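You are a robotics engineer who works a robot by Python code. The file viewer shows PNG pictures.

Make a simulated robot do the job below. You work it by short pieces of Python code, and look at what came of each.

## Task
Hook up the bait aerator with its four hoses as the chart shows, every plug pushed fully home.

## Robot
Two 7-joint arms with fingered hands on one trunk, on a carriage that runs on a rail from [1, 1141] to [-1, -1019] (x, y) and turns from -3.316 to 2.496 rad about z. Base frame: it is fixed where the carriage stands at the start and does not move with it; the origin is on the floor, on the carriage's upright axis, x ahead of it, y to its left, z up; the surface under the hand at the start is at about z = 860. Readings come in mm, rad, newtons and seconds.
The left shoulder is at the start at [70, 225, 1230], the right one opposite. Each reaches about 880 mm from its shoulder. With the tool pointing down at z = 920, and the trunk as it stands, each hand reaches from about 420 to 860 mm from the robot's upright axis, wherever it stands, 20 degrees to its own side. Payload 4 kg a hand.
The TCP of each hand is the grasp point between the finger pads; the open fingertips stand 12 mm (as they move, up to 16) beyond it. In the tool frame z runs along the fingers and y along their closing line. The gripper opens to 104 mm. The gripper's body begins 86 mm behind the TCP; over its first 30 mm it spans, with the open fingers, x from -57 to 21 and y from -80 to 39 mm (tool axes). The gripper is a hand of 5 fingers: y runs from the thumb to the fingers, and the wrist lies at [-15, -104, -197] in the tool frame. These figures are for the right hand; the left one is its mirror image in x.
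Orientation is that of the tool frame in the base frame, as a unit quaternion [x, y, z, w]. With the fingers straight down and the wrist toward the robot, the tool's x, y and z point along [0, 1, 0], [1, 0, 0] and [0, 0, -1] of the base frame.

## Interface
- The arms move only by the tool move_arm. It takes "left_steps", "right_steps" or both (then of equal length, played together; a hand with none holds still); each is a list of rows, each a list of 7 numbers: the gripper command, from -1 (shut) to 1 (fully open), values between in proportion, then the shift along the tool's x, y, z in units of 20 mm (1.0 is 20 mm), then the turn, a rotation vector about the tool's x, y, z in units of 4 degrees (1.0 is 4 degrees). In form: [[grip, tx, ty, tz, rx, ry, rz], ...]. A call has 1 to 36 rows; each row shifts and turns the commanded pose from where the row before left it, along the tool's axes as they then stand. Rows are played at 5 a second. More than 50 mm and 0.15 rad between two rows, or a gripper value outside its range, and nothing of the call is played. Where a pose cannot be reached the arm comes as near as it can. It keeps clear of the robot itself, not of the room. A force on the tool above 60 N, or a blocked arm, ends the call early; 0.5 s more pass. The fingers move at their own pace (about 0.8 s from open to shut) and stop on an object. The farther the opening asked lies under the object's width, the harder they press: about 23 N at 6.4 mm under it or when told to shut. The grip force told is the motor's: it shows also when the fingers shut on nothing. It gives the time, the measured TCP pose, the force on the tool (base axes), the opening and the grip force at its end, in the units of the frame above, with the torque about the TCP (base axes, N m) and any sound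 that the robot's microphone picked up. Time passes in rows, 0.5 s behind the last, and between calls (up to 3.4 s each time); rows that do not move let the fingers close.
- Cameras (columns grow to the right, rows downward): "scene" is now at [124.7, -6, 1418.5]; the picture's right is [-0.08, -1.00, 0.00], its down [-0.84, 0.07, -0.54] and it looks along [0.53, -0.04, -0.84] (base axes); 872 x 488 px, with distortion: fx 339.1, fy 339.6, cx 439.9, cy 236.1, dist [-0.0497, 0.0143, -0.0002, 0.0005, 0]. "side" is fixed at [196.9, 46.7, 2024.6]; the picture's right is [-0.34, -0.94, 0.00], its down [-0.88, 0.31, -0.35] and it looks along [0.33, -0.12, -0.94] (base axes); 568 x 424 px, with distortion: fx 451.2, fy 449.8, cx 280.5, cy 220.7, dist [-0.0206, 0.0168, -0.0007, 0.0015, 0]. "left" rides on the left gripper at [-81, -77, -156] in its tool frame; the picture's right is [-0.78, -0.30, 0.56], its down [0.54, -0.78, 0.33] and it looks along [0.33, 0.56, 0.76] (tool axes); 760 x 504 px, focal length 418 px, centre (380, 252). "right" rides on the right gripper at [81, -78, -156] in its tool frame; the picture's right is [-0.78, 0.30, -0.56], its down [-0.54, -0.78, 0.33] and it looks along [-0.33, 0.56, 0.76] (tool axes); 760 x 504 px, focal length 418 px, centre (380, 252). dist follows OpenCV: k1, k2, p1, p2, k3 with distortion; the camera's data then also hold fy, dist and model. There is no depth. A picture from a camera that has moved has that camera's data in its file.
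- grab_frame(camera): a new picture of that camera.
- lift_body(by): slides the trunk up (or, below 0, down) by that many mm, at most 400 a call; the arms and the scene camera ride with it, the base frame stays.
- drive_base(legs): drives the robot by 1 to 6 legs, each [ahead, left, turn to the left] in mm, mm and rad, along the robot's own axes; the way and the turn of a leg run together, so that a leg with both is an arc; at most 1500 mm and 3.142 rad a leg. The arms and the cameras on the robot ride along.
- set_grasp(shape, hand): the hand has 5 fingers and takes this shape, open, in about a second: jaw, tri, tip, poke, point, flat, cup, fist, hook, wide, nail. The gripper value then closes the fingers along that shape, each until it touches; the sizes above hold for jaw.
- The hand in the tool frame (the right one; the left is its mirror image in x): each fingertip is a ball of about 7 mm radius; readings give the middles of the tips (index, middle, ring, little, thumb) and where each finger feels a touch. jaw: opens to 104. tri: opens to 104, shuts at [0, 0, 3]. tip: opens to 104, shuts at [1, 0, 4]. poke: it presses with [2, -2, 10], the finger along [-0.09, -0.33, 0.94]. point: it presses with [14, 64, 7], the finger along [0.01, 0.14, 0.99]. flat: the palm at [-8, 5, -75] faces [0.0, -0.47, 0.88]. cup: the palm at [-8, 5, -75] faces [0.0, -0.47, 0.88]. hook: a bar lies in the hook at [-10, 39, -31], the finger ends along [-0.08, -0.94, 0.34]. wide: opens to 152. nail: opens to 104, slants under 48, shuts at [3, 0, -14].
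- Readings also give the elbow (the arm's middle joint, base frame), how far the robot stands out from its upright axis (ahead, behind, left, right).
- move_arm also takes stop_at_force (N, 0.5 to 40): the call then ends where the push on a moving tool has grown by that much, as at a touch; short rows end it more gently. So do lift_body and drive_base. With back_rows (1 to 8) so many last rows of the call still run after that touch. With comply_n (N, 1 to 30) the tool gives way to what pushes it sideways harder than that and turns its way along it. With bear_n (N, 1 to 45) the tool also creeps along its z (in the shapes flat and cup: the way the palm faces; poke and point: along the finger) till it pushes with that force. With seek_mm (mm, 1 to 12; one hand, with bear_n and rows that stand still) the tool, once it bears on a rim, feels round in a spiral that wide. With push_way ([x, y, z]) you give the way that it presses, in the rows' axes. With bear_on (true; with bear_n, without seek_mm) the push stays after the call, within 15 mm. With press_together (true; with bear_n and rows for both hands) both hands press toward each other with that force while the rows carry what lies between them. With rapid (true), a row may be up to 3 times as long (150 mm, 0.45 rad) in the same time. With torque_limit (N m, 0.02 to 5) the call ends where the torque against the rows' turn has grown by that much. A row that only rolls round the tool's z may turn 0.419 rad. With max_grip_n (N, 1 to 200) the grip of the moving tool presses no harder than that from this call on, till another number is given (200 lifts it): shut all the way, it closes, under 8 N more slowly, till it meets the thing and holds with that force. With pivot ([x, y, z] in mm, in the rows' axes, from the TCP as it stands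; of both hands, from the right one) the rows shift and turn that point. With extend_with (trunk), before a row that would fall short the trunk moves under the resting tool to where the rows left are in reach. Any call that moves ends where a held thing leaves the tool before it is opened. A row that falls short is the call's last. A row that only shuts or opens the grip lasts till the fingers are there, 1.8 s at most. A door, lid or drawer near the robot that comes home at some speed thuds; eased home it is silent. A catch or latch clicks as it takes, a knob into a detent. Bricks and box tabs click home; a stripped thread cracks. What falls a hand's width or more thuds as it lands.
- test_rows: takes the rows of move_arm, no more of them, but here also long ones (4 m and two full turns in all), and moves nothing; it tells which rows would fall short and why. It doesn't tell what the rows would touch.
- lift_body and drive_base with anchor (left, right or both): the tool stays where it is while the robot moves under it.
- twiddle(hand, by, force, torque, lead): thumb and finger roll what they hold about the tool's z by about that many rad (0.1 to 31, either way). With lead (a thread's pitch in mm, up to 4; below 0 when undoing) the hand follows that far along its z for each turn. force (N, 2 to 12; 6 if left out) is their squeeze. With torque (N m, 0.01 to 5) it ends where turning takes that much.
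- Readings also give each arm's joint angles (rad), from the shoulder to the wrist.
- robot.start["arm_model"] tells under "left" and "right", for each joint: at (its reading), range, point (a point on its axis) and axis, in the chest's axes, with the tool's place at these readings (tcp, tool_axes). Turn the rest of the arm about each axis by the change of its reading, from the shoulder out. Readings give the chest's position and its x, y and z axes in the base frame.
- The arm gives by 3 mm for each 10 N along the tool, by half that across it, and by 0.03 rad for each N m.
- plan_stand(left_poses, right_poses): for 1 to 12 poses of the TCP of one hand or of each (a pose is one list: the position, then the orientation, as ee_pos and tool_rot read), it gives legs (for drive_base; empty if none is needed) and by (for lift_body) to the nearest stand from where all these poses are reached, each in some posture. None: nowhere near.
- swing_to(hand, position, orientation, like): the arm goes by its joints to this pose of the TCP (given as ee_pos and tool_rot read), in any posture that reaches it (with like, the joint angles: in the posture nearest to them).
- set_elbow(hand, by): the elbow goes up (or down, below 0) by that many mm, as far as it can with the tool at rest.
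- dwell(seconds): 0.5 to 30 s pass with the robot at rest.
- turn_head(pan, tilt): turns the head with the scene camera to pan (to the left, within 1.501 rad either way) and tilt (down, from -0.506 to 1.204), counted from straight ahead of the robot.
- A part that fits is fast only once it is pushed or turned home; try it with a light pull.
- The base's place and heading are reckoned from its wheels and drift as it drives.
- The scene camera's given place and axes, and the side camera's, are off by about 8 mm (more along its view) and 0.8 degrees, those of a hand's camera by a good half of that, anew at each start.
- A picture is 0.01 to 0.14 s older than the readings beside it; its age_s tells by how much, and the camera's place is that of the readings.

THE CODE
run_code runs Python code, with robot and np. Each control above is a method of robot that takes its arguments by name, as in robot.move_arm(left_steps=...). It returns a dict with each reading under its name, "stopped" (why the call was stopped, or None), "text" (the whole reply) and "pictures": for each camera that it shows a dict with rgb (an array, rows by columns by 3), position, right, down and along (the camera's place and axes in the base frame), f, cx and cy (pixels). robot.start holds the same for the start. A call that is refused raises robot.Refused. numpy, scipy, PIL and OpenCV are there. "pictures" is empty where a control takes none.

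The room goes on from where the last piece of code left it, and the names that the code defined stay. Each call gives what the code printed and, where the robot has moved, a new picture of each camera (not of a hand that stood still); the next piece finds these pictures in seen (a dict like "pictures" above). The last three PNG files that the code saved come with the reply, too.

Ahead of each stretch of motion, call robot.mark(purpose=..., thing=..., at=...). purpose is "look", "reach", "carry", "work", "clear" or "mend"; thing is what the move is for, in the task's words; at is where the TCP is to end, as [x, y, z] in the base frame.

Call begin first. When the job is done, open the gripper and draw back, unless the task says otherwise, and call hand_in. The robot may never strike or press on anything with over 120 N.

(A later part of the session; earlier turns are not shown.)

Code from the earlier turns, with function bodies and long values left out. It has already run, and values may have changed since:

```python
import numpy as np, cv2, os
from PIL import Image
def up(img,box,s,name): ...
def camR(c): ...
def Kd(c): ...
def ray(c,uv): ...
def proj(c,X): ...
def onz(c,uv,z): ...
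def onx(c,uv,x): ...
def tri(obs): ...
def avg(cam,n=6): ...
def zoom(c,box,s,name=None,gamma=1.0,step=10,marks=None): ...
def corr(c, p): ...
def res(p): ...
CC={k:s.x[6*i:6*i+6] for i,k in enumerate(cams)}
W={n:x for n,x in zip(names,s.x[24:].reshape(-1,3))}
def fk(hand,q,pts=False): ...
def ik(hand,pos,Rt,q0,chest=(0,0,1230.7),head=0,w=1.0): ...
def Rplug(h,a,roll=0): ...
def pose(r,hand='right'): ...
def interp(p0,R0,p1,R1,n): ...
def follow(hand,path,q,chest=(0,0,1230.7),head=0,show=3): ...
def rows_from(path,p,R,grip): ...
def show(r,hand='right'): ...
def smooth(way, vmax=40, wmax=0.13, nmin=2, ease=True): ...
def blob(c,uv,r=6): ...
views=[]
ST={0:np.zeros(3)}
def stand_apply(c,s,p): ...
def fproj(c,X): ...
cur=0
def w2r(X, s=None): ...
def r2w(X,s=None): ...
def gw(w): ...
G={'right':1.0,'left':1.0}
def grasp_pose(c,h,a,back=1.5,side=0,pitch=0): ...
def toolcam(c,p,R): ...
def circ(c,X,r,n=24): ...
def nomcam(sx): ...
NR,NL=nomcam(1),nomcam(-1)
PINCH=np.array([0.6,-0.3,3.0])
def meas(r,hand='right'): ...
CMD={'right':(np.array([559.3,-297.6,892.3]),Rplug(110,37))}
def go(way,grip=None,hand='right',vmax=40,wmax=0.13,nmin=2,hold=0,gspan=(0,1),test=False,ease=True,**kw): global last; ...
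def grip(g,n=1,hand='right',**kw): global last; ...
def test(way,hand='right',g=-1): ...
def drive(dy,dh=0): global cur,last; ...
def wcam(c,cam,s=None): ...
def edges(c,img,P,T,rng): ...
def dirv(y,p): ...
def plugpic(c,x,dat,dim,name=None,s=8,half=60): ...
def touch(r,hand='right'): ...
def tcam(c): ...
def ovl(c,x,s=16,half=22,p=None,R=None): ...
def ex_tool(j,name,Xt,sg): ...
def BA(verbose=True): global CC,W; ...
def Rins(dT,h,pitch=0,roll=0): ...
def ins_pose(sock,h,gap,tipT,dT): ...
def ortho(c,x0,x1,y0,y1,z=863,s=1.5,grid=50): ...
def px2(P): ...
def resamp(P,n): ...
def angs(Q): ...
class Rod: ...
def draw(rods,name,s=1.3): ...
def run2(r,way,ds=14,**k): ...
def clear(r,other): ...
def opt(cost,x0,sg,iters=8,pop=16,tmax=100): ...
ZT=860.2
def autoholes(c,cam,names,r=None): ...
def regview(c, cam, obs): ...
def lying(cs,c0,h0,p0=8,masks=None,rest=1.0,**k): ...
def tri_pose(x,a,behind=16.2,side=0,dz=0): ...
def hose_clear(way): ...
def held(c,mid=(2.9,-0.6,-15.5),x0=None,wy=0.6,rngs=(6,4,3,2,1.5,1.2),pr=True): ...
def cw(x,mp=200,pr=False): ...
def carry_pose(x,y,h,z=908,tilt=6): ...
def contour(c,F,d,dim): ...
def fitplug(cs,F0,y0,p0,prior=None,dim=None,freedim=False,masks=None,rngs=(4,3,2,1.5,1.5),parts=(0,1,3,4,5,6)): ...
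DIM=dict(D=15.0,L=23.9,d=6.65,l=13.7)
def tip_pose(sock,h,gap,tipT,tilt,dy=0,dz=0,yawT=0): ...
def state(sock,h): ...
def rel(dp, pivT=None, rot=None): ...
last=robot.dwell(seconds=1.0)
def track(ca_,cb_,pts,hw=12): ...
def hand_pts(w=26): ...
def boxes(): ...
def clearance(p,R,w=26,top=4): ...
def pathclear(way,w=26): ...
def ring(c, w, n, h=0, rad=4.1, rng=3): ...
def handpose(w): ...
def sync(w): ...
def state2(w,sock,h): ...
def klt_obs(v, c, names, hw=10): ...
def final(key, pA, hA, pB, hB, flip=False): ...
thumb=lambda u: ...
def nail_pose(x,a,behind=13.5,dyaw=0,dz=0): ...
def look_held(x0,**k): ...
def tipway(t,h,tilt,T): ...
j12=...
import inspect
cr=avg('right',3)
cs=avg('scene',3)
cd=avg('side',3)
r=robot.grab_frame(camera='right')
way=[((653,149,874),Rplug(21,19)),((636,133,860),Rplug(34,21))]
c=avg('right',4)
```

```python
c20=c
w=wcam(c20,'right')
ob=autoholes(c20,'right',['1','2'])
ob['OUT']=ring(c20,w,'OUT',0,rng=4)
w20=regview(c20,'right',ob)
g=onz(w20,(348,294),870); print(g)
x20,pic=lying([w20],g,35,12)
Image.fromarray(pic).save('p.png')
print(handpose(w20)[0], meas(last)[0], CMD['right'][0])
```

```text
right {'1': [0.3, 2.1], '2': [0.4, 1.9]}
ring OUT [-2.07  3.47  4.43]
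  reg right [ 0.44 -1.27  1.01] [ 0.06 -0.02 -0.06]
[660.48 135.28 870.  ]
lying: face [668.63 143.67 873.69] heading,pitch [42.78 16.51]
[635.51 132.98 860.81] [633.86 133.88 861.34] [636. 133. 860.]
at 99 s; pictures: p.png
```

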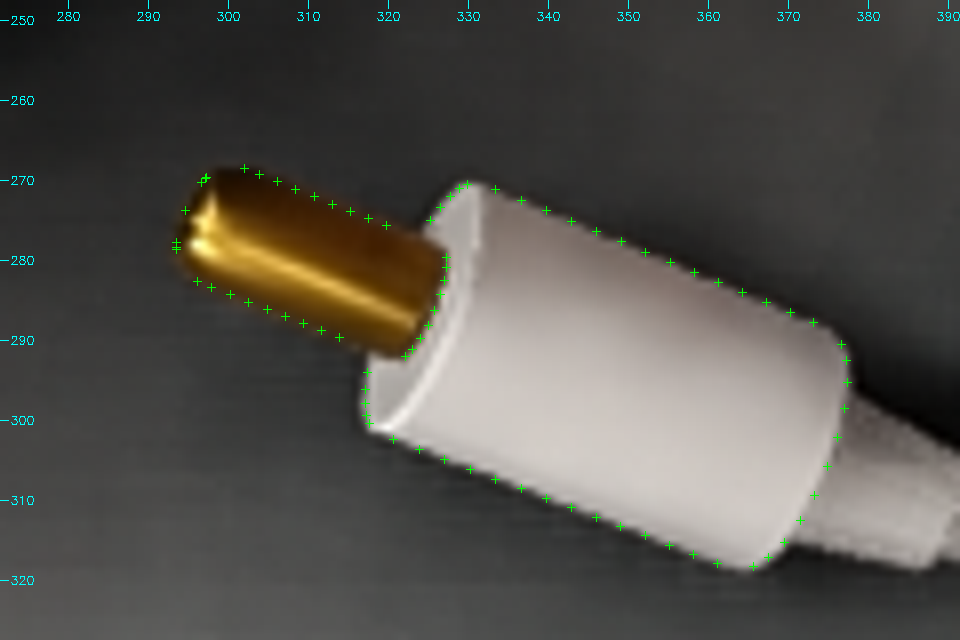

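```python
PT=np.array([0.6,-0.6,3.9])
def tip_grasp(x,a,behind=14,dz=0,dyaw=0,side=0):
    d=dirv(*x[3:5]); c=w2r(x[:3]-behind*d); R=Rplug(np.degrees(x[3]-ST[cur][2])+dyaw,a); c[2]+=dz
    return c+side*R[:,1]-R@PT,R
pg,Rg=tip_grasp(x20,35,14.5); print(pg)
robot.mark(purpose='mend',thing='white hose plug',at=pg.round(0).tolist())
go([((636,126,897),Rplug(41,31))],vmax=20,wmax=0.1)
last=robot.set_grasp(shape='tip',hand='right'); G['right']=1; show(last); print(last['right_fingertips'])
go([(pg+[-8,-3,17],Rg),(pg+[0,0,5],Rg)],grip=gw(26),gspan=(0,0.7),vmax=12,nmin=6,hold=1)
print(last['right_fingertips'])
c21=avg('right',3); zoom(c21,(280,260,500,440),5,'r.png',step=20)
```

```text
[656.59 132.29 872.42]
t 100.0 stopped None | pos [633.9 126.2 900. ] | F [0.4, 0.2, -0.5] T [0.04, 0.0, 0.0] | w 32.4 gf 0.0 | q [0.522, 0.431, -0.642, 1.78, 0.017, -1.424, 1.688] elb [243.2, -61.6, 965.0] base [-5.5, 295.1, 0.001] chest [0.0, 292.5, 1230.8]
   >> right joints allow a turn about the tool's z of: [1.222, -6.283]
   meas [634.1 125.9 899.2] err [-1.9 -0.1  2.2] [-0.39  0.14  0.13]
t 100.9 stopped None | pos [634.2 126.1 900. ] | F [-0.9, -0.2, 0.2] T [-0.01, -0.01, 0.02] | w 91.8 gf 0.1 | q [0.522, 0.431, -0.644, 1.778, 0.017, -1.424, 1.688] elb [243.2, -61.6, 965.0] base [-5.5, 295.1, 0.001] chest [0.0, 292.4, 1230.8]
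[[0.0, 56.4, 2.3], [-9.4, -4.0, -47.3], [-24.7, -6.7, -54.8], [-37.1, -7.2, -61.9], [0.0, -57.6, 2.0]]
t 103.0 stopped None | pos [656.7 131.1 879.6] | F [-0.3, -1.0, 0.5] T [0.02, -0.03, 0.01] | w 25.8 gf 0.2 | q [0.51, 0.412, -0.634, 1.679, 0.012, -1.258, 1.7] elb [238.3, -56.2, 962.6] base [-5.5, 295.1, 0.001] chest [0.0, 292.4, 1230.8]
   >> right joints allow a turn about the tool's z of: [2.094, -6.283]
   meas [656.6 130.6 878.8] err [ 0.  -1.7  1.4] [-0.17  0.44 -0.08]
[[0.8, 14.8, 3.0], [-9.3, -4.4, -47.9], [-24.9, -7.1, -55.5], [-36.1, -7.4, -63.0], [0.1, -19.7, 2.3]]
at 103 s; pictures: scene, right, side, r.png
```

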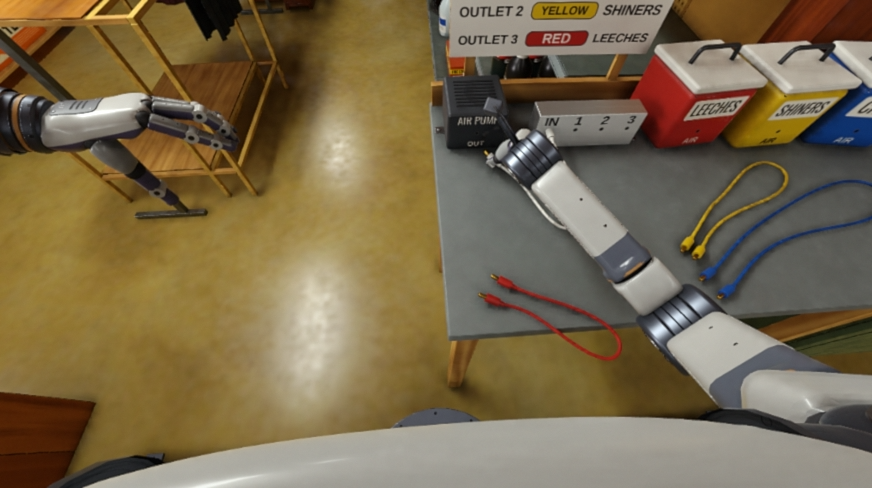

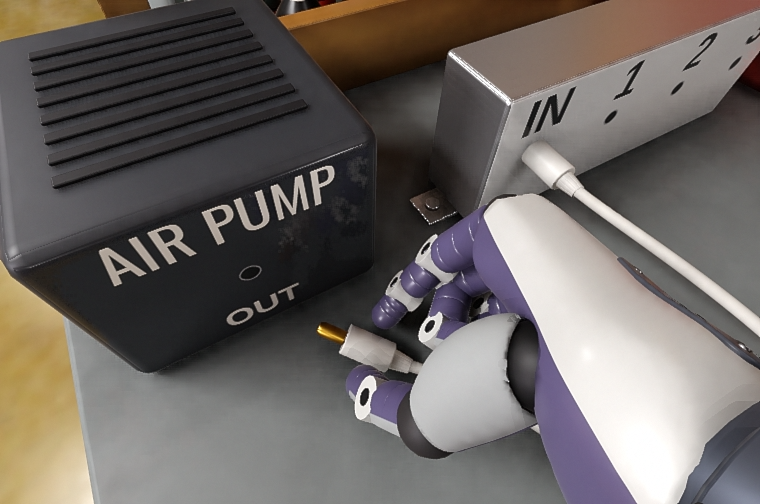

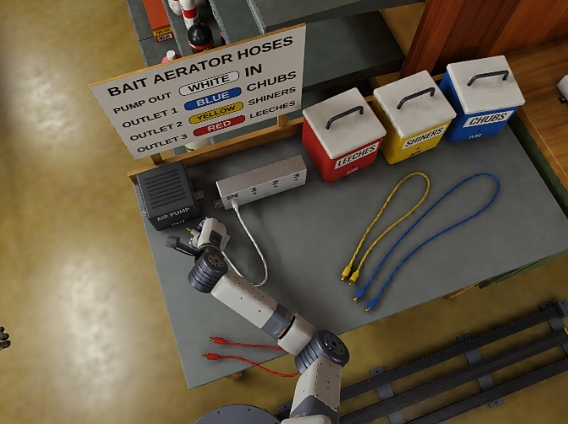

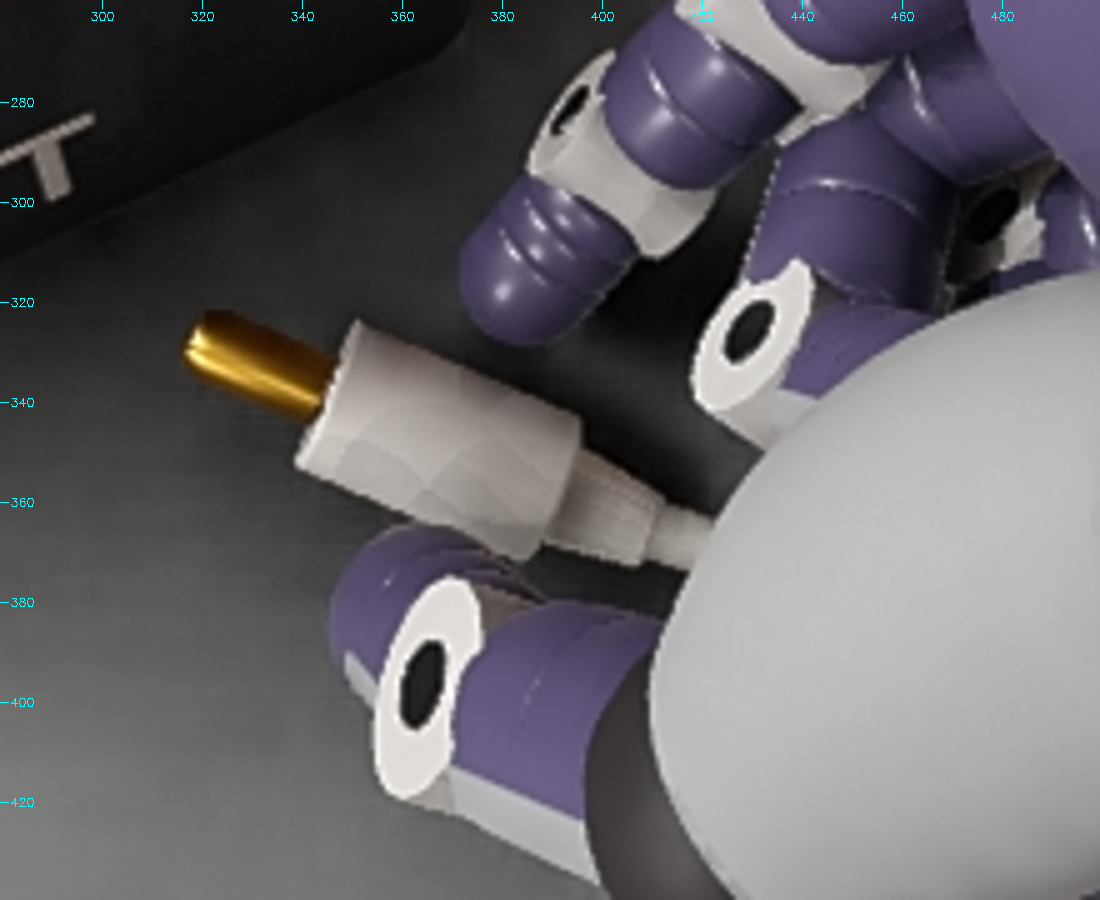

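```python
w=wcam(c21,'right')
ob=autoholes(c21,'right',['1','2','3'])
ob['OUT']=ring(c21,w,'OUT',0,rng=4)
w21=regview(c21,'right',ob)
thumbT=lambda u:((u[:,0]-365)**2+(u[:,1]-385)**2>22**2)
x21,pic=lying([w20,w21],x20[:3]-12*dirv(*x20[3:5]),42.8,16.5,masks=[None,thumbT])
Image.fromarray(pic).save('p.png')
x21b,pic=lying([w21],x20[:3]-12*dirv(*x20[3:5]),42.8,16.5,masks=[thumbT])
x21c,pic=lying([w21],x20[:3]-12*dirv(*x20[3:5]),42.8,16.5,masks=[thumbT],rest=0.01)
ps,Rs=handpose(w21); print(ps, meas(last)[0], CMD['right'][0])
d=dirv(*x21[3:5]); print('plug centre(14.5) in tool',Rs.T@(x21[:3]-14.5*d-ps), 'dir',Rs.T@d)
print(tip_grasp(x21,35,14.5)[0])
print({k:v for k,v in r.items() if k not in('pictures',)})
```

```text
right {'1': [0.6, 1.4], '2': [0.0, 1.6], '3': [-0.5, 1.7]}
ring OUT [3.27 0.69 4.37]
  reg right [-1.19 -0.19 -1.11] [ 0.05  0.05 -0.  ]
lying: face [668.75 143.41 873.08] heading,pitch [42.66 16.41]
lying: face [668.34 143.54 873.95] heading,pitch [42.49 16.65]
lying: face [668.58 143.43 873.32] heading,pitch [42.72 17.09]
[656.67 130.91 878.9 ] [656.6  130.62 878.79] [656.59 132.29 877.42]
plug centre(14.5) in tool [-2.77 -0.96 10.13] dir [0.95 0.   0.31]
[656.69 132.05 871.83]
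{'stopped': None, 'text': 'taken', 'taken': ''}
at 103 s; pictures: p.png
```

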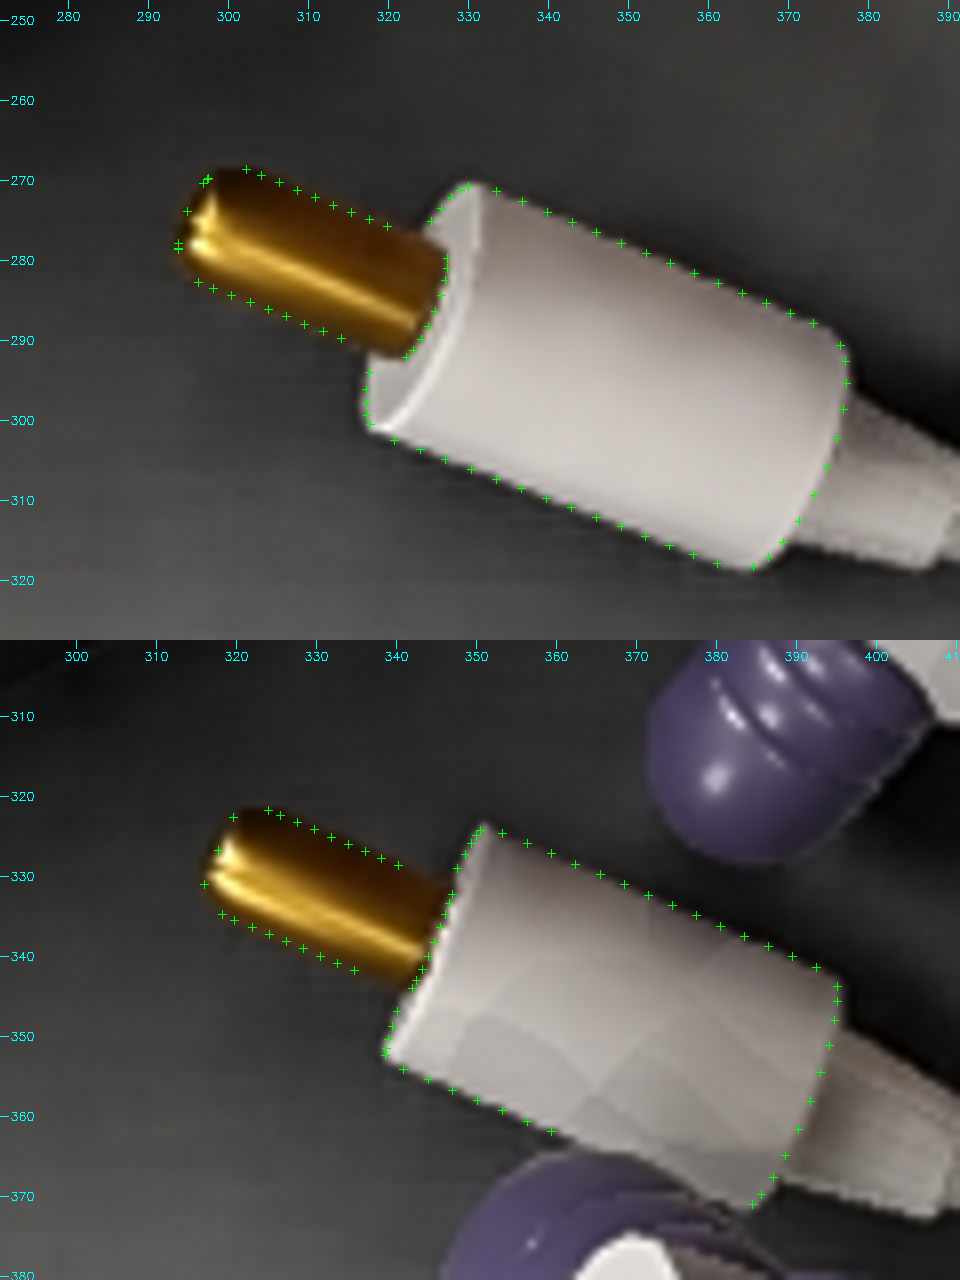

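```python
LOG=[]
def logg(tag):
    f=np.array(last['right_fingertips']); t=touch(last); LOG.append((tag,last['time_s'],last['right_grip_width'],last['right_grip_force'],f[0],f[4],t))
    print('   tips',f[0],f[4],'touch',[x.tolist() for x in t])
def heldT(c,x0,mid=(0.6,-0.6,3.6),wy=0.5,rngs=(7,5,3,2,1.5)):
    tc=tcam(c); mid=np.array(mid,float)
    def prior(x):
        d=dirv(*x[3:5]); v=mid-x[:3]; v-=(v@d)*d; return np.r_[v/wy,x[3]/0.3]
    mask=lambda u:((u[:,0]-371)**2+(u[:,1]-375)**2>25**2)&(u[:,0]<412)
    x,dat,dm=fitplug([tc],x0[:3],x0[3],x0[4],prior=prior,masks=[mask],rngs=rngs)
    d=dirv(*x[3:5]); tip=x[:3]+DIM['l']*d
    print('held: face',x[:3],'yaw,tilt',np.degrees(x[3:5]),'tip',tip,'behind %.1f'%((x[:3]-mid)@d))
    return x,tip,d,plugpic(tc,x,dat[0],dm)
p,R=CMD['right']
robot.mark(purpose='reach',thing='white hose plug',at=[657,132,872])
go([(p+[0,0.6,-7.0],R)],vmax=4,nmin=3)
print(meas(last)[0])
grip(-1,1,max_grip_n=6); logg('w2 shut')
dT=dirv(0,np.radians(18.5)); tipT=np.array([0.6,-0.6,3.6])+28.2*dT
pi,Ri=tip_pose('OUT',5,10,tipT,29,dy=0,dz=-1.5)
p,R=CMD['right']
robot.mark(purpose='carry',thing='white hose plug',at=pi.round(0).tolist())
go([(p+[0,3,14],Rplug(38,34)),(pi+[-2,-8,-4],Rplug(14,30)),(pi,Ri)],vmax=14,wmax=0.11); logg('w2 pre')
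c22=last['pictures']['right']
xh,tipT,dT,pic=heldT(c22,np.r_[tipT-13.7*dT,0,np.radians(18.5)]); Image.fromarray(pic).save('p.png'); state('OUT',0)
zoom(c22,(260,260,480,420),5,'r.png',step=20,marks=fproj(wcam(c22,'right'),W['OUT']))
```

```text
t 104.1 stopped None | pos [656.3 131.9 872.4] | F [0.9, -0.3, 1.2] T [-0.01, -0.03, 0.01] | w 25.1 gf 0.0 | q [0.51, 0.417, -0.651, 1.667, 0.009, -1.241, 1.717] elb [239.6, -59.3, 965.0] base [-5.5, 295.1, 0.001] chest [-0.2, 292.4, 1231.0]
   >> right_touch: [-, -, -, -, [-5.0, -21.9, 12.0]]
   >> right joints allow a turn about the tool's z of: [2.269, -6.283]
   meas [656.9 132.4 872.1] err [ 0.4 -0.5  1.7] [-0.18  0.41 -0.05]
[656.95 132.42 872.11]
t 104.8 stopped None | pos [656.1 131.7 872.8] | F [-0.1, -0.4, 1.8] T [0.02, -0.03, 0.0] | w 7.2 gf 4.8 | q [0.51, 0.417, -0.651, 1.667, 0.009, -1.241, 1.717] elb [239.6, -59.3, 965.0] base [-5.5, 295.1, 0.001] chest [-0.4, 292.5, 1231.0]
   >> left_mean force: [-0.39, 0.26, 0.14]
   >> right_mean force: [-0.28, 0.38, 1.29]
   >> right_touch: [[0.7, 7.3, 5.3], -, -, -, [-2.0, -11.7, 7.8]]
   >> right joints allow a turn about the tool's z of: [2.269, -6.283]
   tips [1.2, 13.2, 4.6] [1.0, -13.7, 3.5]
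   tips [ 1.2 13.2  4.6] [  1.  -13.7   3.5] touch [[0.7, 7.3, 5.3], [-2.0, -11.7, 7.8]]
t 106.9 stopped None | pos [659.5 165.2 906. ] | F [0.8, 0.3, -0.6] T [-0.01, 0.0, 0.0] | w 10.3 gf 3.1 | q [0.702, 0.03, -0.668, 1.382, -0.374, -1.845, 2.086] elb [302.2, 68.4, 980.1] base [-5.5, 295.1, 0.001] chest [0.1, 292.6, 1230.6]
   >> right_touch: [[0.8, 7.5, 4.2], -, -, -, [0.7, -8.6, 3.8]]
   >> right joints allow a turn about the tool's z of: [1.047, -2.618]
   meas [659.7 165.6 905.8] err [-0.5 -0.8  0.3] [-0.06  0.32 -0.24]
   tips [ 0.6 11.7  3.9] [  0.9 -12.9   3.8] touch [[0.8, 7.5, 4.2], [0.7, -8.6, 3.8]]
Traceback (most recent call last):
  File "code80", line 25, in <module>
    c22=last['pictures']['right']
        ~~~~~~~~~~~~~~~~^^^^^^^^^
KeyError: 'right'
at 107 s; pictures: scene, right, side
```

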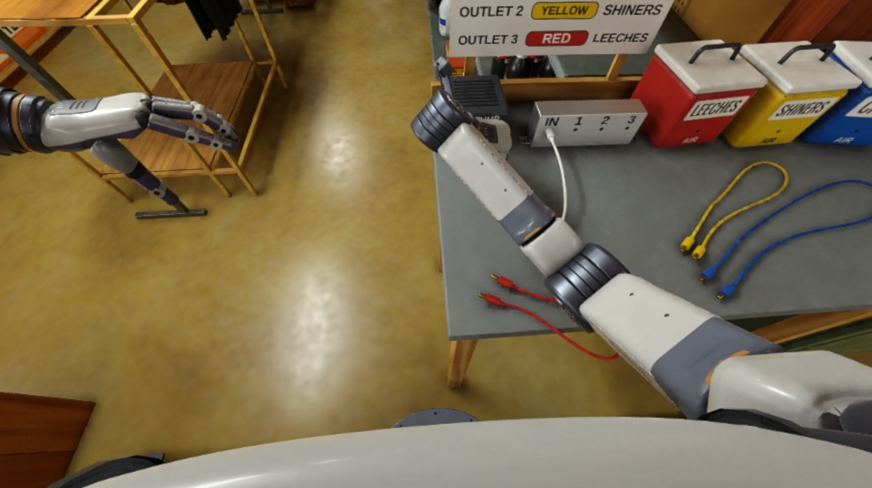

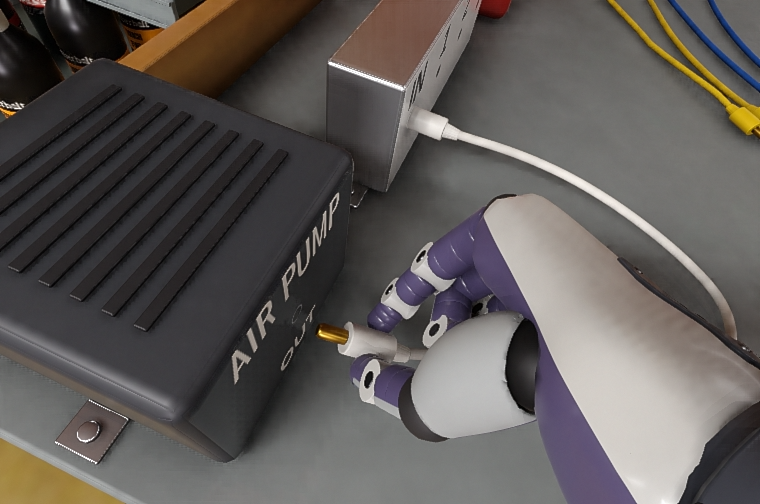

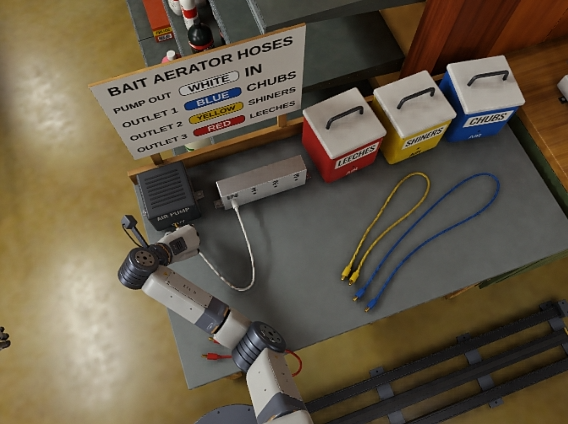

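```python
c22=avg('right',3)
xh,tipT,dT,pic=heldT(c22,np.r_[tipT-13.7*dT,0,np.radians(18.5)]); Image.fromarray(pic).save('p.png'); state('OUT',0)
xs,_,_,_=heldT(seen['right'],xh)
w=wcam(c22,'right'); ob={}
ob['OUT']=ring(c22,w,'OUT',0,rng=4)
try: ob.update(klt_obs(views[j12],c22,['rR1','rR2','rR3','rL1','rL2','rL3']))
except Exception as e: print(e)
w22=regview(c22,'right',ob); state2(w22,'OUT',0)
t=np.linspace(0,2*np.pi,12)[:,None]
zoom(c22,(270,270,430,400),7,'r.png',step=20,gamma=0.7,marks=fproj(w22,W['OUT']+4.4*(np.cos(t)*[0,1,0]+np.sin(t)*[0,0,1])))
```

```text
held: face [11.68  2.05 11.51] yaw,tilt [12.06 35.84] tip [22.54  4.38 19.53] behind 13.9
tip rel hole (in,left,up) [-11.01  -6.77  -9.83] plug heading -5.0 pitch -7.7
held: face [13.87 -3.35  7.92] yaw,tilt [-10.13   7.76] tip [27.23 -5.74  9.77] behind 14.0
ring OUT [-0.    1.12  4.44]
klt {'rR1': [-0.5, 2.0], 'rR2': [-0.800000011920929, 2.200000047683716], 'rR3': [-1.0, 1.600000023841858], 'rL1': [-1.5, 1.399999976158142], 'rL2': [-2.0, 1.2999999523162842], 'rL3': [-1.899999976158142, 1.2000000476837158]}
  reg right [ 0.64 -0.03  0.14] [ 0.21 -0.09 -0.03]
seen: tip rel hole (in,left,up) [-11.05  -7.02  -9.79] plug heading -4.9 pitch -7.6
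at 110 s; pictures: p.png, r.png
```

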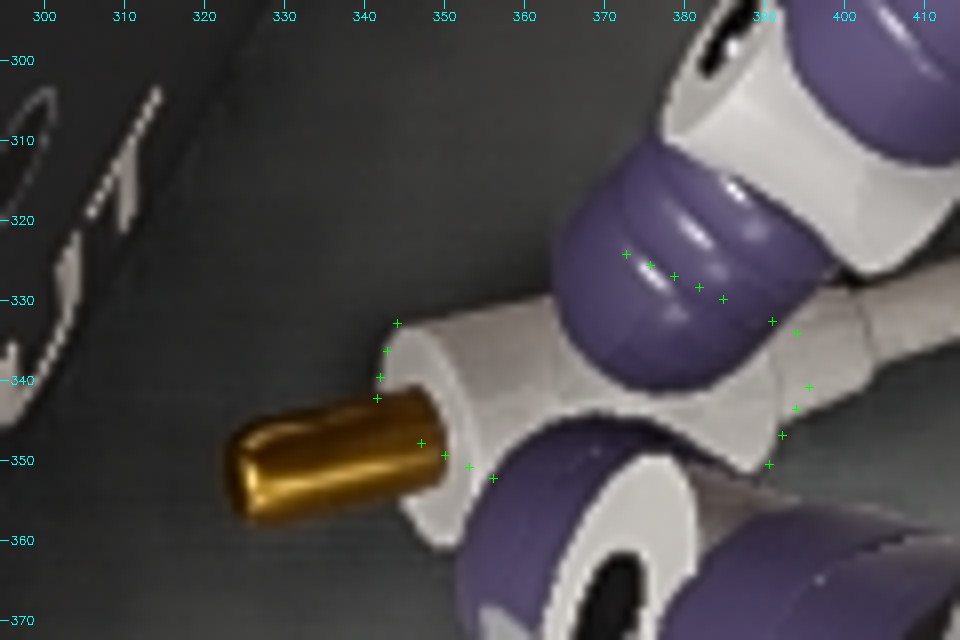

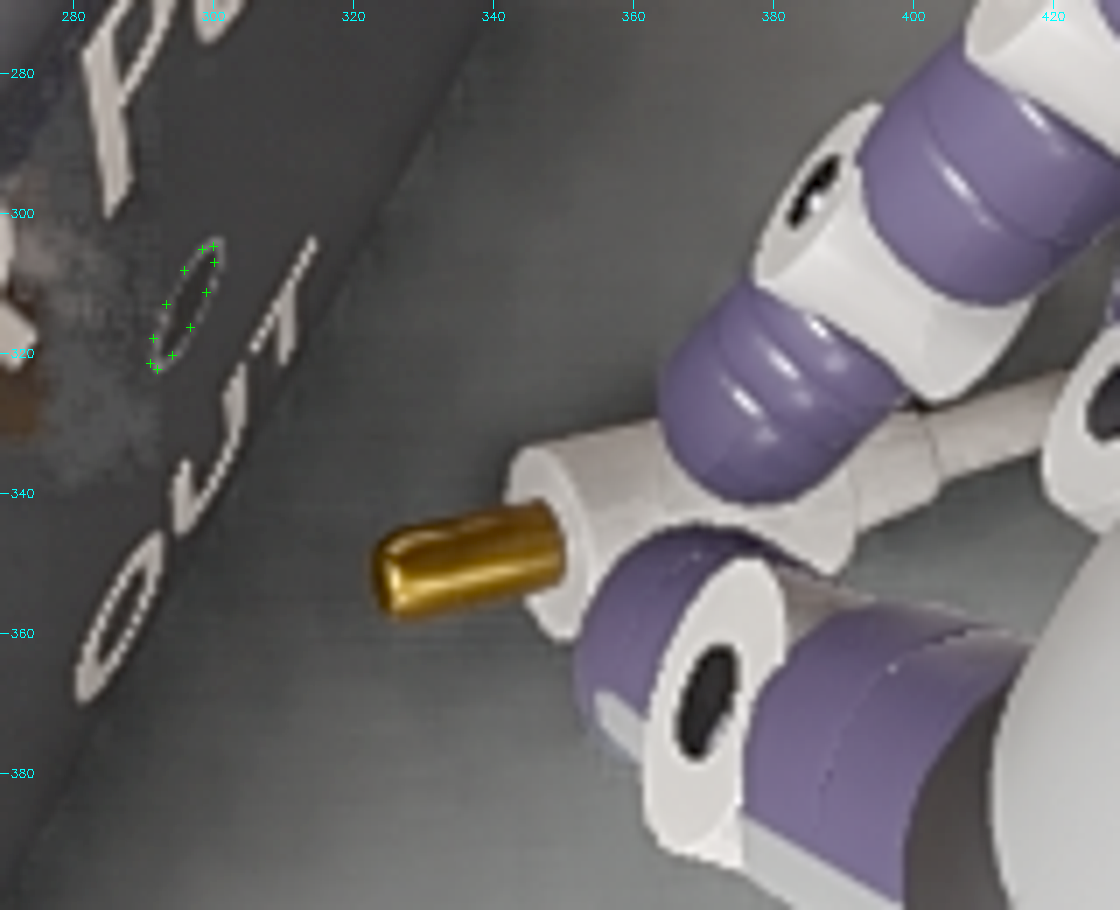

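```python
c22a=seen['right']
xs,t_,d_,pic=heldT(c22a,np.r_[np.array([0.6,-0.6,3.6])+14.5*dirv(-.15,.15),-.15,.15],wy=3)
Image.fromarray(np.vstack([zoom(c22a,(305,300,435,390),8),zoom(c22,(305,300,435,390),8)])).save('r.png'); Image.fromarray(pic).save('p.png')
print(last['text'])
print(robot.start['text'][:3000])
```

```text
held: face [15.42 -4.77  4.45] yaw,tilt [-12.49   1.45] tip [28.79 -7.74  4.8 ] behind 15.4
time_s: 106.9
left_ee_pos: [450.5, 584.5, 1089.5]
left_tool_rot: [0.951, 0.168, -0.045, 0.254]
left_ft_force: [0.2, 1.2, -0.2]
left_torque: [0.01, 0.01, -0.01]
left_grip_width: 103.9
left_grip_force: 0.1
left_shape: jaw
left_fingertips: [[-6.3, 58.6, 3.2], [11.1, 59.0, 4.4], [28.0, 60.8, -0.1], [42.4, 57.8, -19.1], [-0.5, -59.1, 1.6]]
left_joint angles: [1.311, 1.477, -1.353, 1.806, 2.639, -1.056, -1.169]
left_elbow: [122.3, 854.0, 1219.8]
right_ee_pos: [659.5, 165.2, 906.0]
right_tool_rot: [0.968, 0.04, 0.248, -0.01]
right_ft_force: [0.8, 0.3, -0.6]
right_torque: [-0.01, 0.0, 0.0]
right_grip_width: 10.3
right_grip_force: 3.1
right_shape: tip
right_fingertips: [[0.6, 11.7, 3.9], [-8.4, -3.7, -52.9], [-25.3, -6.9, -59.7], [-35.8, -7.1, -66.0], [0.9, -12.9, 3.8]]
right_touch: [[0.8, 7.5, 4.2], -, -, -, [0.7, -8.6, 3.8]]
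right_joint angles: [0.702, 0.03, -0.668, 1.382, -0.374, -1.845, 2.086]
right_elbow: [302.2, 68.4, 980.1]
right joints allow a turn about the tool's z of: [1.047, -2.618]
trunk travel left (down, up): [-725.0, 215.0]
robot x, y, heading: [-5.5, 295.1, 0.001]
stands out: [673.0, 228.0, 1068.0, 1533.0]
chest position: [0.1, 292.6, 1230.6]
chest axes: [[1.0, 0.0012, -0.0001], [-0.0012, 1.0, -0.0002], [0.0001, 0.0002, 1.0]]
head pan, tilt: [-0.08, 1.005]
time_s: 0.0
left_ee_pos: [449.1, -43.0, 1129.8]
left_tool_rot: [0.707, 0.708, -0.001, 0.0]
left_ft_force: [0.2, 0.0, -0.3]
left_torque: [0.0, 0.01, -0.01]
left_grip_width: 103.9
left_grip_force: 0.1
left_shape: jaw
left_fingertips: [[-6.3, 58.6, 3.2], [11.1, 59.0, 4.4], [28.0, 60.8, -0.1], [42.4, 57.8, -19.1], [-0.5, -59.1, 1.6]]
left_joint angles: [1.845, 0.251, -1.511, 2.019, 1.23, -1.691, 1.738]
left_elbow: [390.3, 287.1, 1322.3]
right_ee_pos: [368.3, -376.2, 1195.6]
right_tool_rot: [0.707, 0.707, 0.0, 0.0]
right_ft_force: [-0.1, -0.2, -0.2]
right_torque: [0.02, 0.01, -0.02]
right_grip_width: 103.6
right_grip_force: 0.1
right_shape: jaw
right_fingertips: [[6.0, 58.5, 3.2], [-10.9, 59.1, 3.2], [-27.7, 58.8, 0.5], [-43.0, 57.6, -18.8], [0.6, -58.3, 2.2]]
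right_joint angles: [0.468, 1.239, 0.417, 2.313, -1.669, 1.955, -2.517]
right_elbow: [134.0, -550.6, 1143.9]
trunk travel left (down, up): [-725.0, 215.0]
robot x, y, heading: [-1.3, -1.6, -0.001]
stands out: [526.0, 228.0, 1361.0, 1239.0]
chest position: [-0.2, 0.0, 1230.7]
chest axes: [[1.0, 0.0, 0.0], [0.0, 1.0, 0.0], [0.0, 0.0, 1.0]]
head pan, tilt: [-0.08, 1.005]
at 110 s; pictures: r.png, p.png
```

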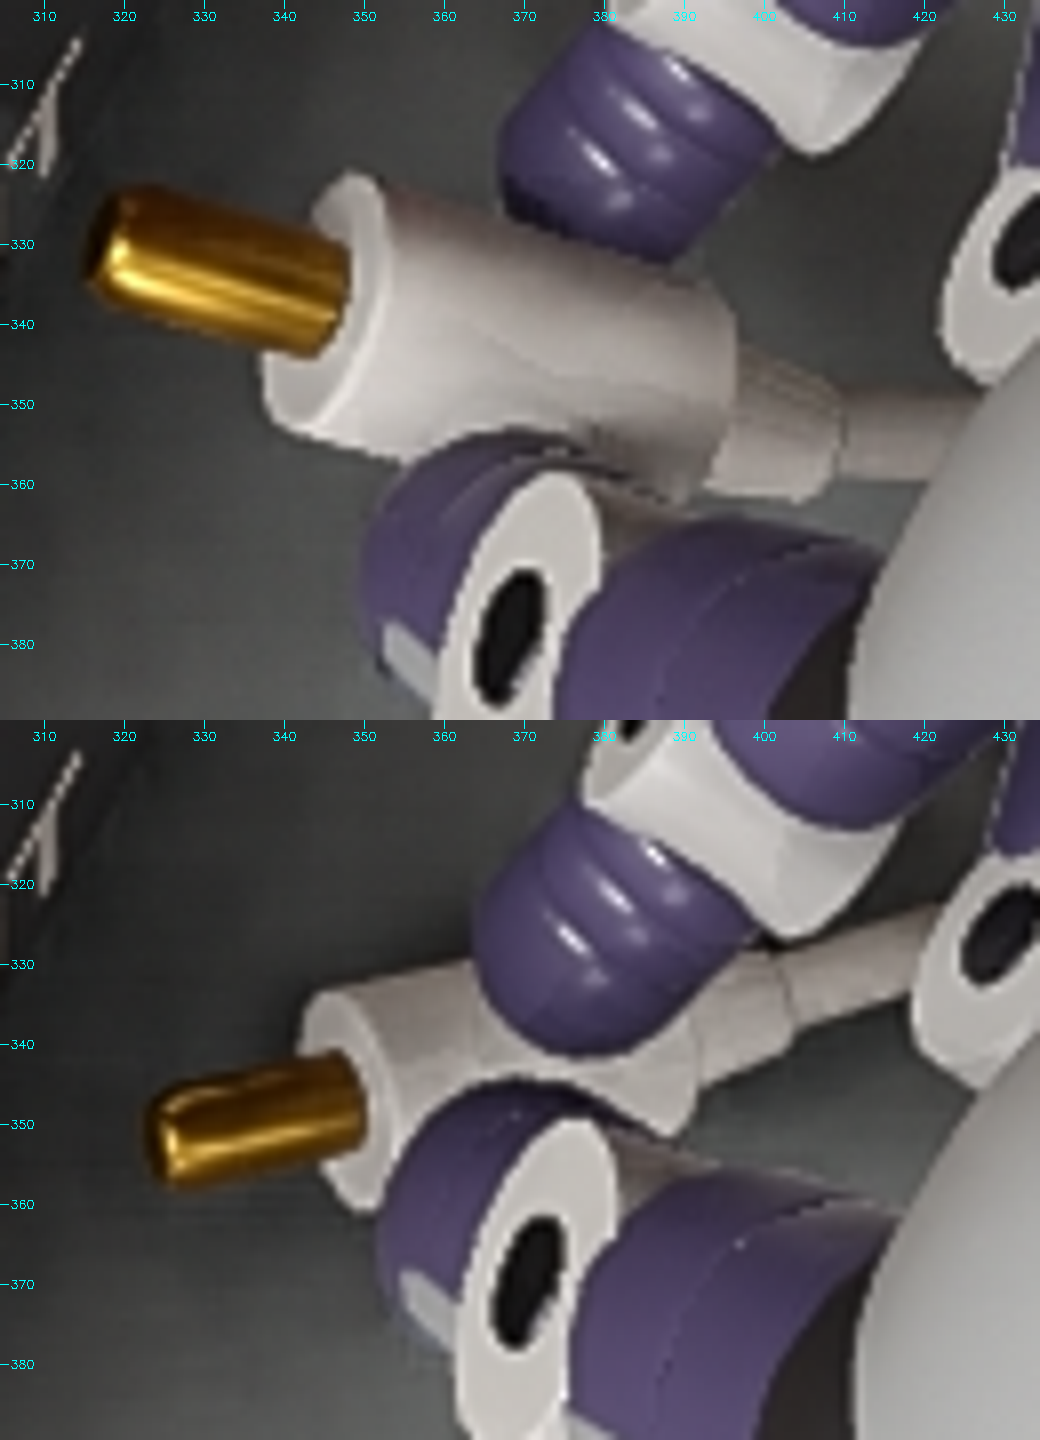

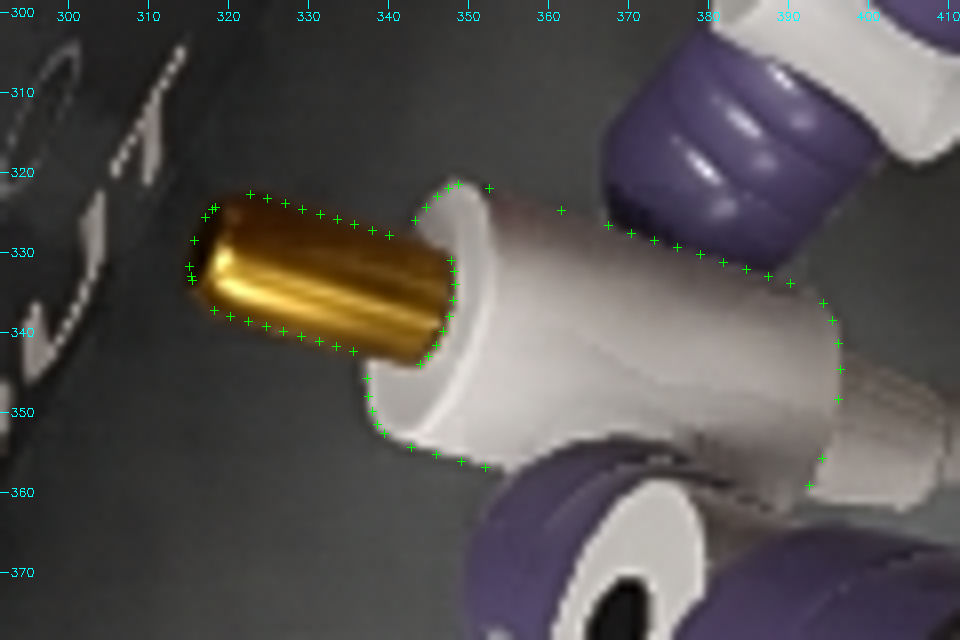

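```python
def ballov(c,pts,box=(330,290,430,400),s=6,r=7):
    tc=tcam(c); a=zoom(c,box,s)
    for P_ in pts:
        P_=np.array(P_,float); v=P_-tc['position']; v/=np.linalg.norm(v); e1=np.cross(v,[0,1,0]); e1/=np.linalg.norm(e1); e2=np.cross(v,e1)
        t=np.linspace(0,2*np.pi,60)[:,None]; u=fproj(tc,P_+r*(np.cos(t)*e1+np.sin(t)*e2))
        for m in u: cv2.circle(a,(int((m[0]-box[0]+.5)*s),int((m[1]-box[1]+.5)*s)),1,(0,255,0),-1)
    return a
A=[ballov(c21,[[0.8,17.5,3.0],[0.1,-19.7,2.3]]),ballov(c22a,[[0.6,11.7,3.9],[0.9,-12.9,3.8]]),ballov(c22,[[1,7,4],[1,-7,4]])]
Image.fromarray(np.hstack(A)).save('r.png')
cl=avg('left',4); w=wcam(cl,'left'); u=fproj(w,np.array([660,165,900.]))[0].astype(int); print(u, w['position'])
zoom(cl,(u[0]-90,u[1]-70,u[0]+90,u[1]+70),7,'l.png',step=20)
print(corr(NR,CC['right'])['position'], CC)
```

```text
[401 229] [ 349.32  704.27 1207.57]
[  87.44  -74.99 -160.86] {'scene': array([-5.24, -0.58,  8.33, -0.01, -0.  , -0.01]), 'side': array([-0.44, -0.41,  4.21,  0.  , -0.01,  0.01]), 'left': array([-3.03, -2.23, -4.89, -0.  ,  0.  ,  0.  ]), 'right': array([-1.28, -7.29, -4.65, -0.  ,  0.  , -0.  ])}
at 110 s; pictures: r.png, l.png
```

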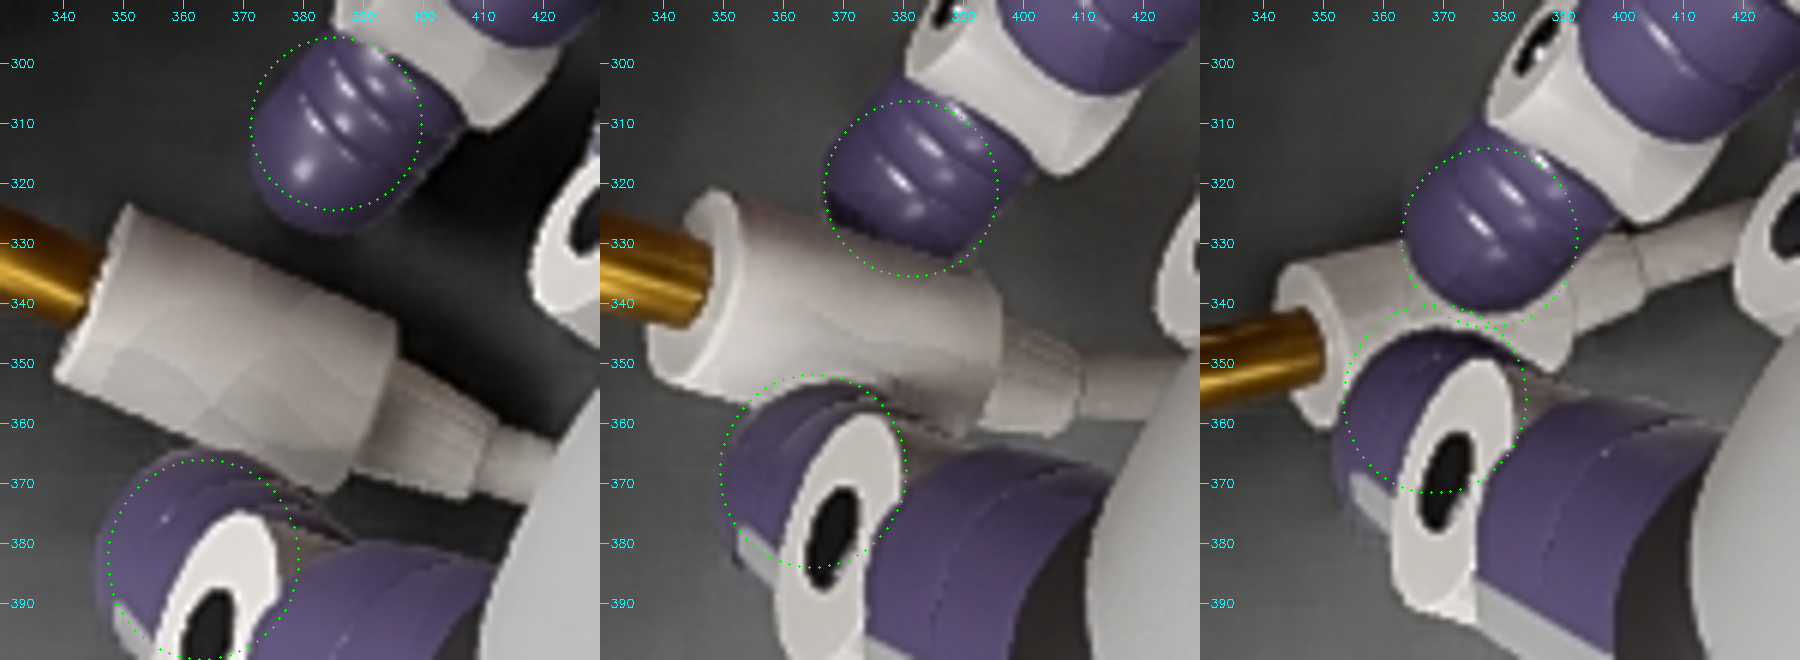

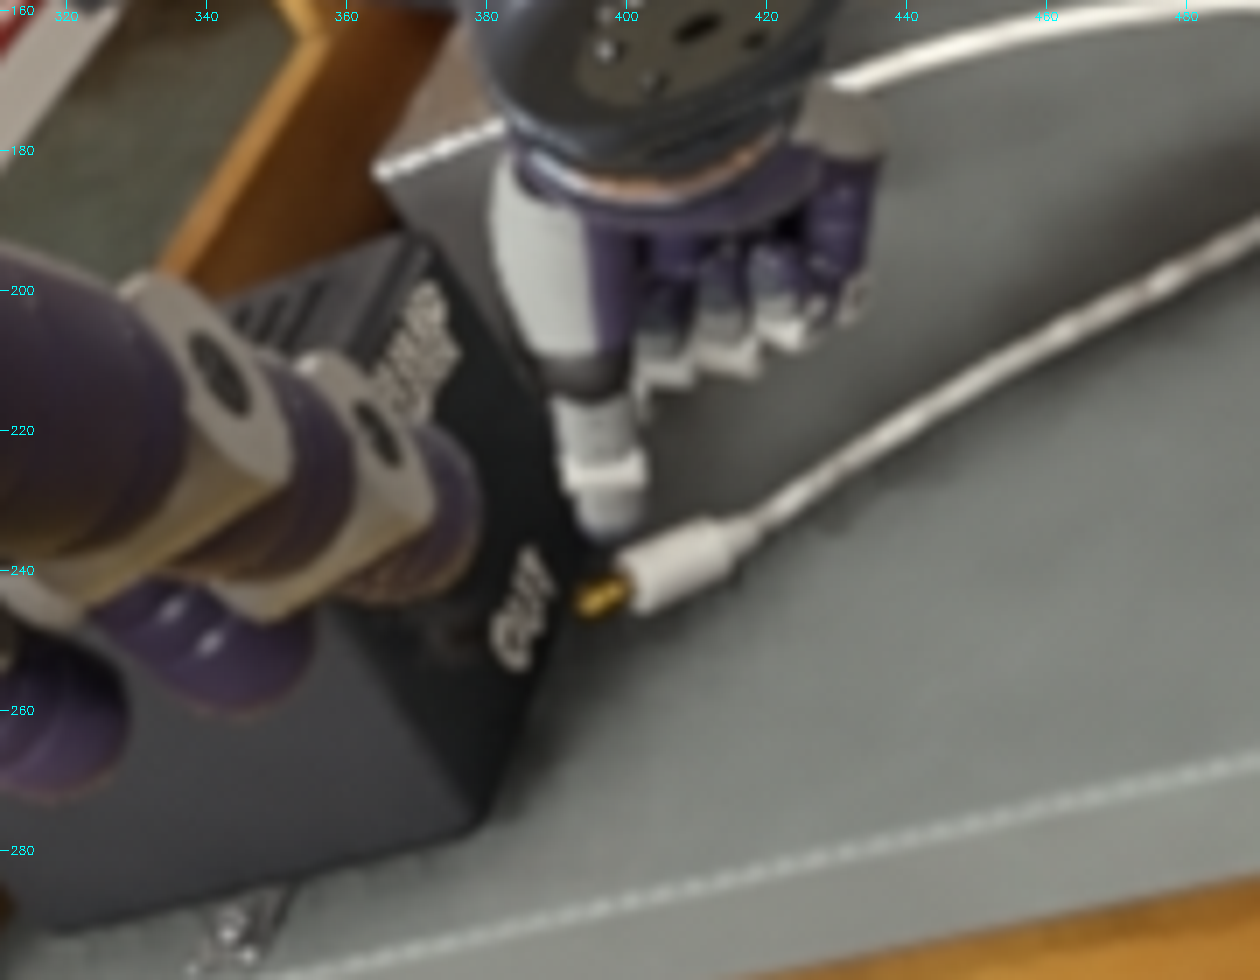

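```python
robot.mark(purpose='mend',thing='white hose plug',at=[657,170,858])
last=robot.set_grasp(shape='nail',hand='right'); G['right']=1; show(last); print(last['right_fingertips'])
c23=avg('right',4); l23=avg('left',4)
w=wcam(c23,'right'); ob={}
ob['OUT']=ring(c23,w,'OUT',0,rng=4); ob.update(klt_obs(views[j12],c23,['rR1','rR2','rR3','rL1','rL2','rL3']))
w23=regview(c23,'right',ob)
g=onz(w23,(369,343),871); print(g)
x23,pic=lying([w23],g,35,22,rngs=(6,4,3,2,1.5,1.2))
x23b,_=lying([w23],g,35,22,rngs=(6,4,3,2,1.5,1.2),rest=0.01)
Image.fromarray(pic).save('p.png')
```

```text
t 111.4 stopped None | pos [659.3 165.4 905.8] | F [-0.1, 0.2, 0.1] T [0.0, 0.0, -0.01] | w 99.0 gf 0.0 | q [0.702, 0.031, -0.668, 1.384, -0.372, -1.845, 2.086] elb [302.2, 68.4, 980.1] base [-5.5, 295.1, 0.001] chest [0.0, 292.4, 1230.6]
[[1.4, 57.1, 3.2], [-8.7, -4.0, -46.9], [-25.3, -7.1, -55.1], [-35.8, -7.4, -61.5], [-0.4, -55.9, 3.6]]
ring OUT [-0.    1.24  4.46]
klt {'rR1': [-0.5, 1.899999976158142], 'rR2': [-0.6000000238418579, 2.4000000953674316], 'rR3': [-0.6000000238418579, 1.7000000476837158], 'rL1': [-1.2000000476837158, 1.2999999523162842], 'rL2': [-1.7000000476837158, 1.2000000476837158], 'rL3': [-1.600000023841858, 1.100000023841858]}
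  reg right [ 0.59 -0.    0.05] [ 0.22 -0.08 -0.05]
[666.18 153.82 871.  ]
lying: face [675.64 161.77 873.74] heading,pitch [44.16 16.77]
lying: face [675.8  161.21 872.22] heading,pitch [43.91 16.16]
at 111 s; pictures: scene, right, side, p.png
```

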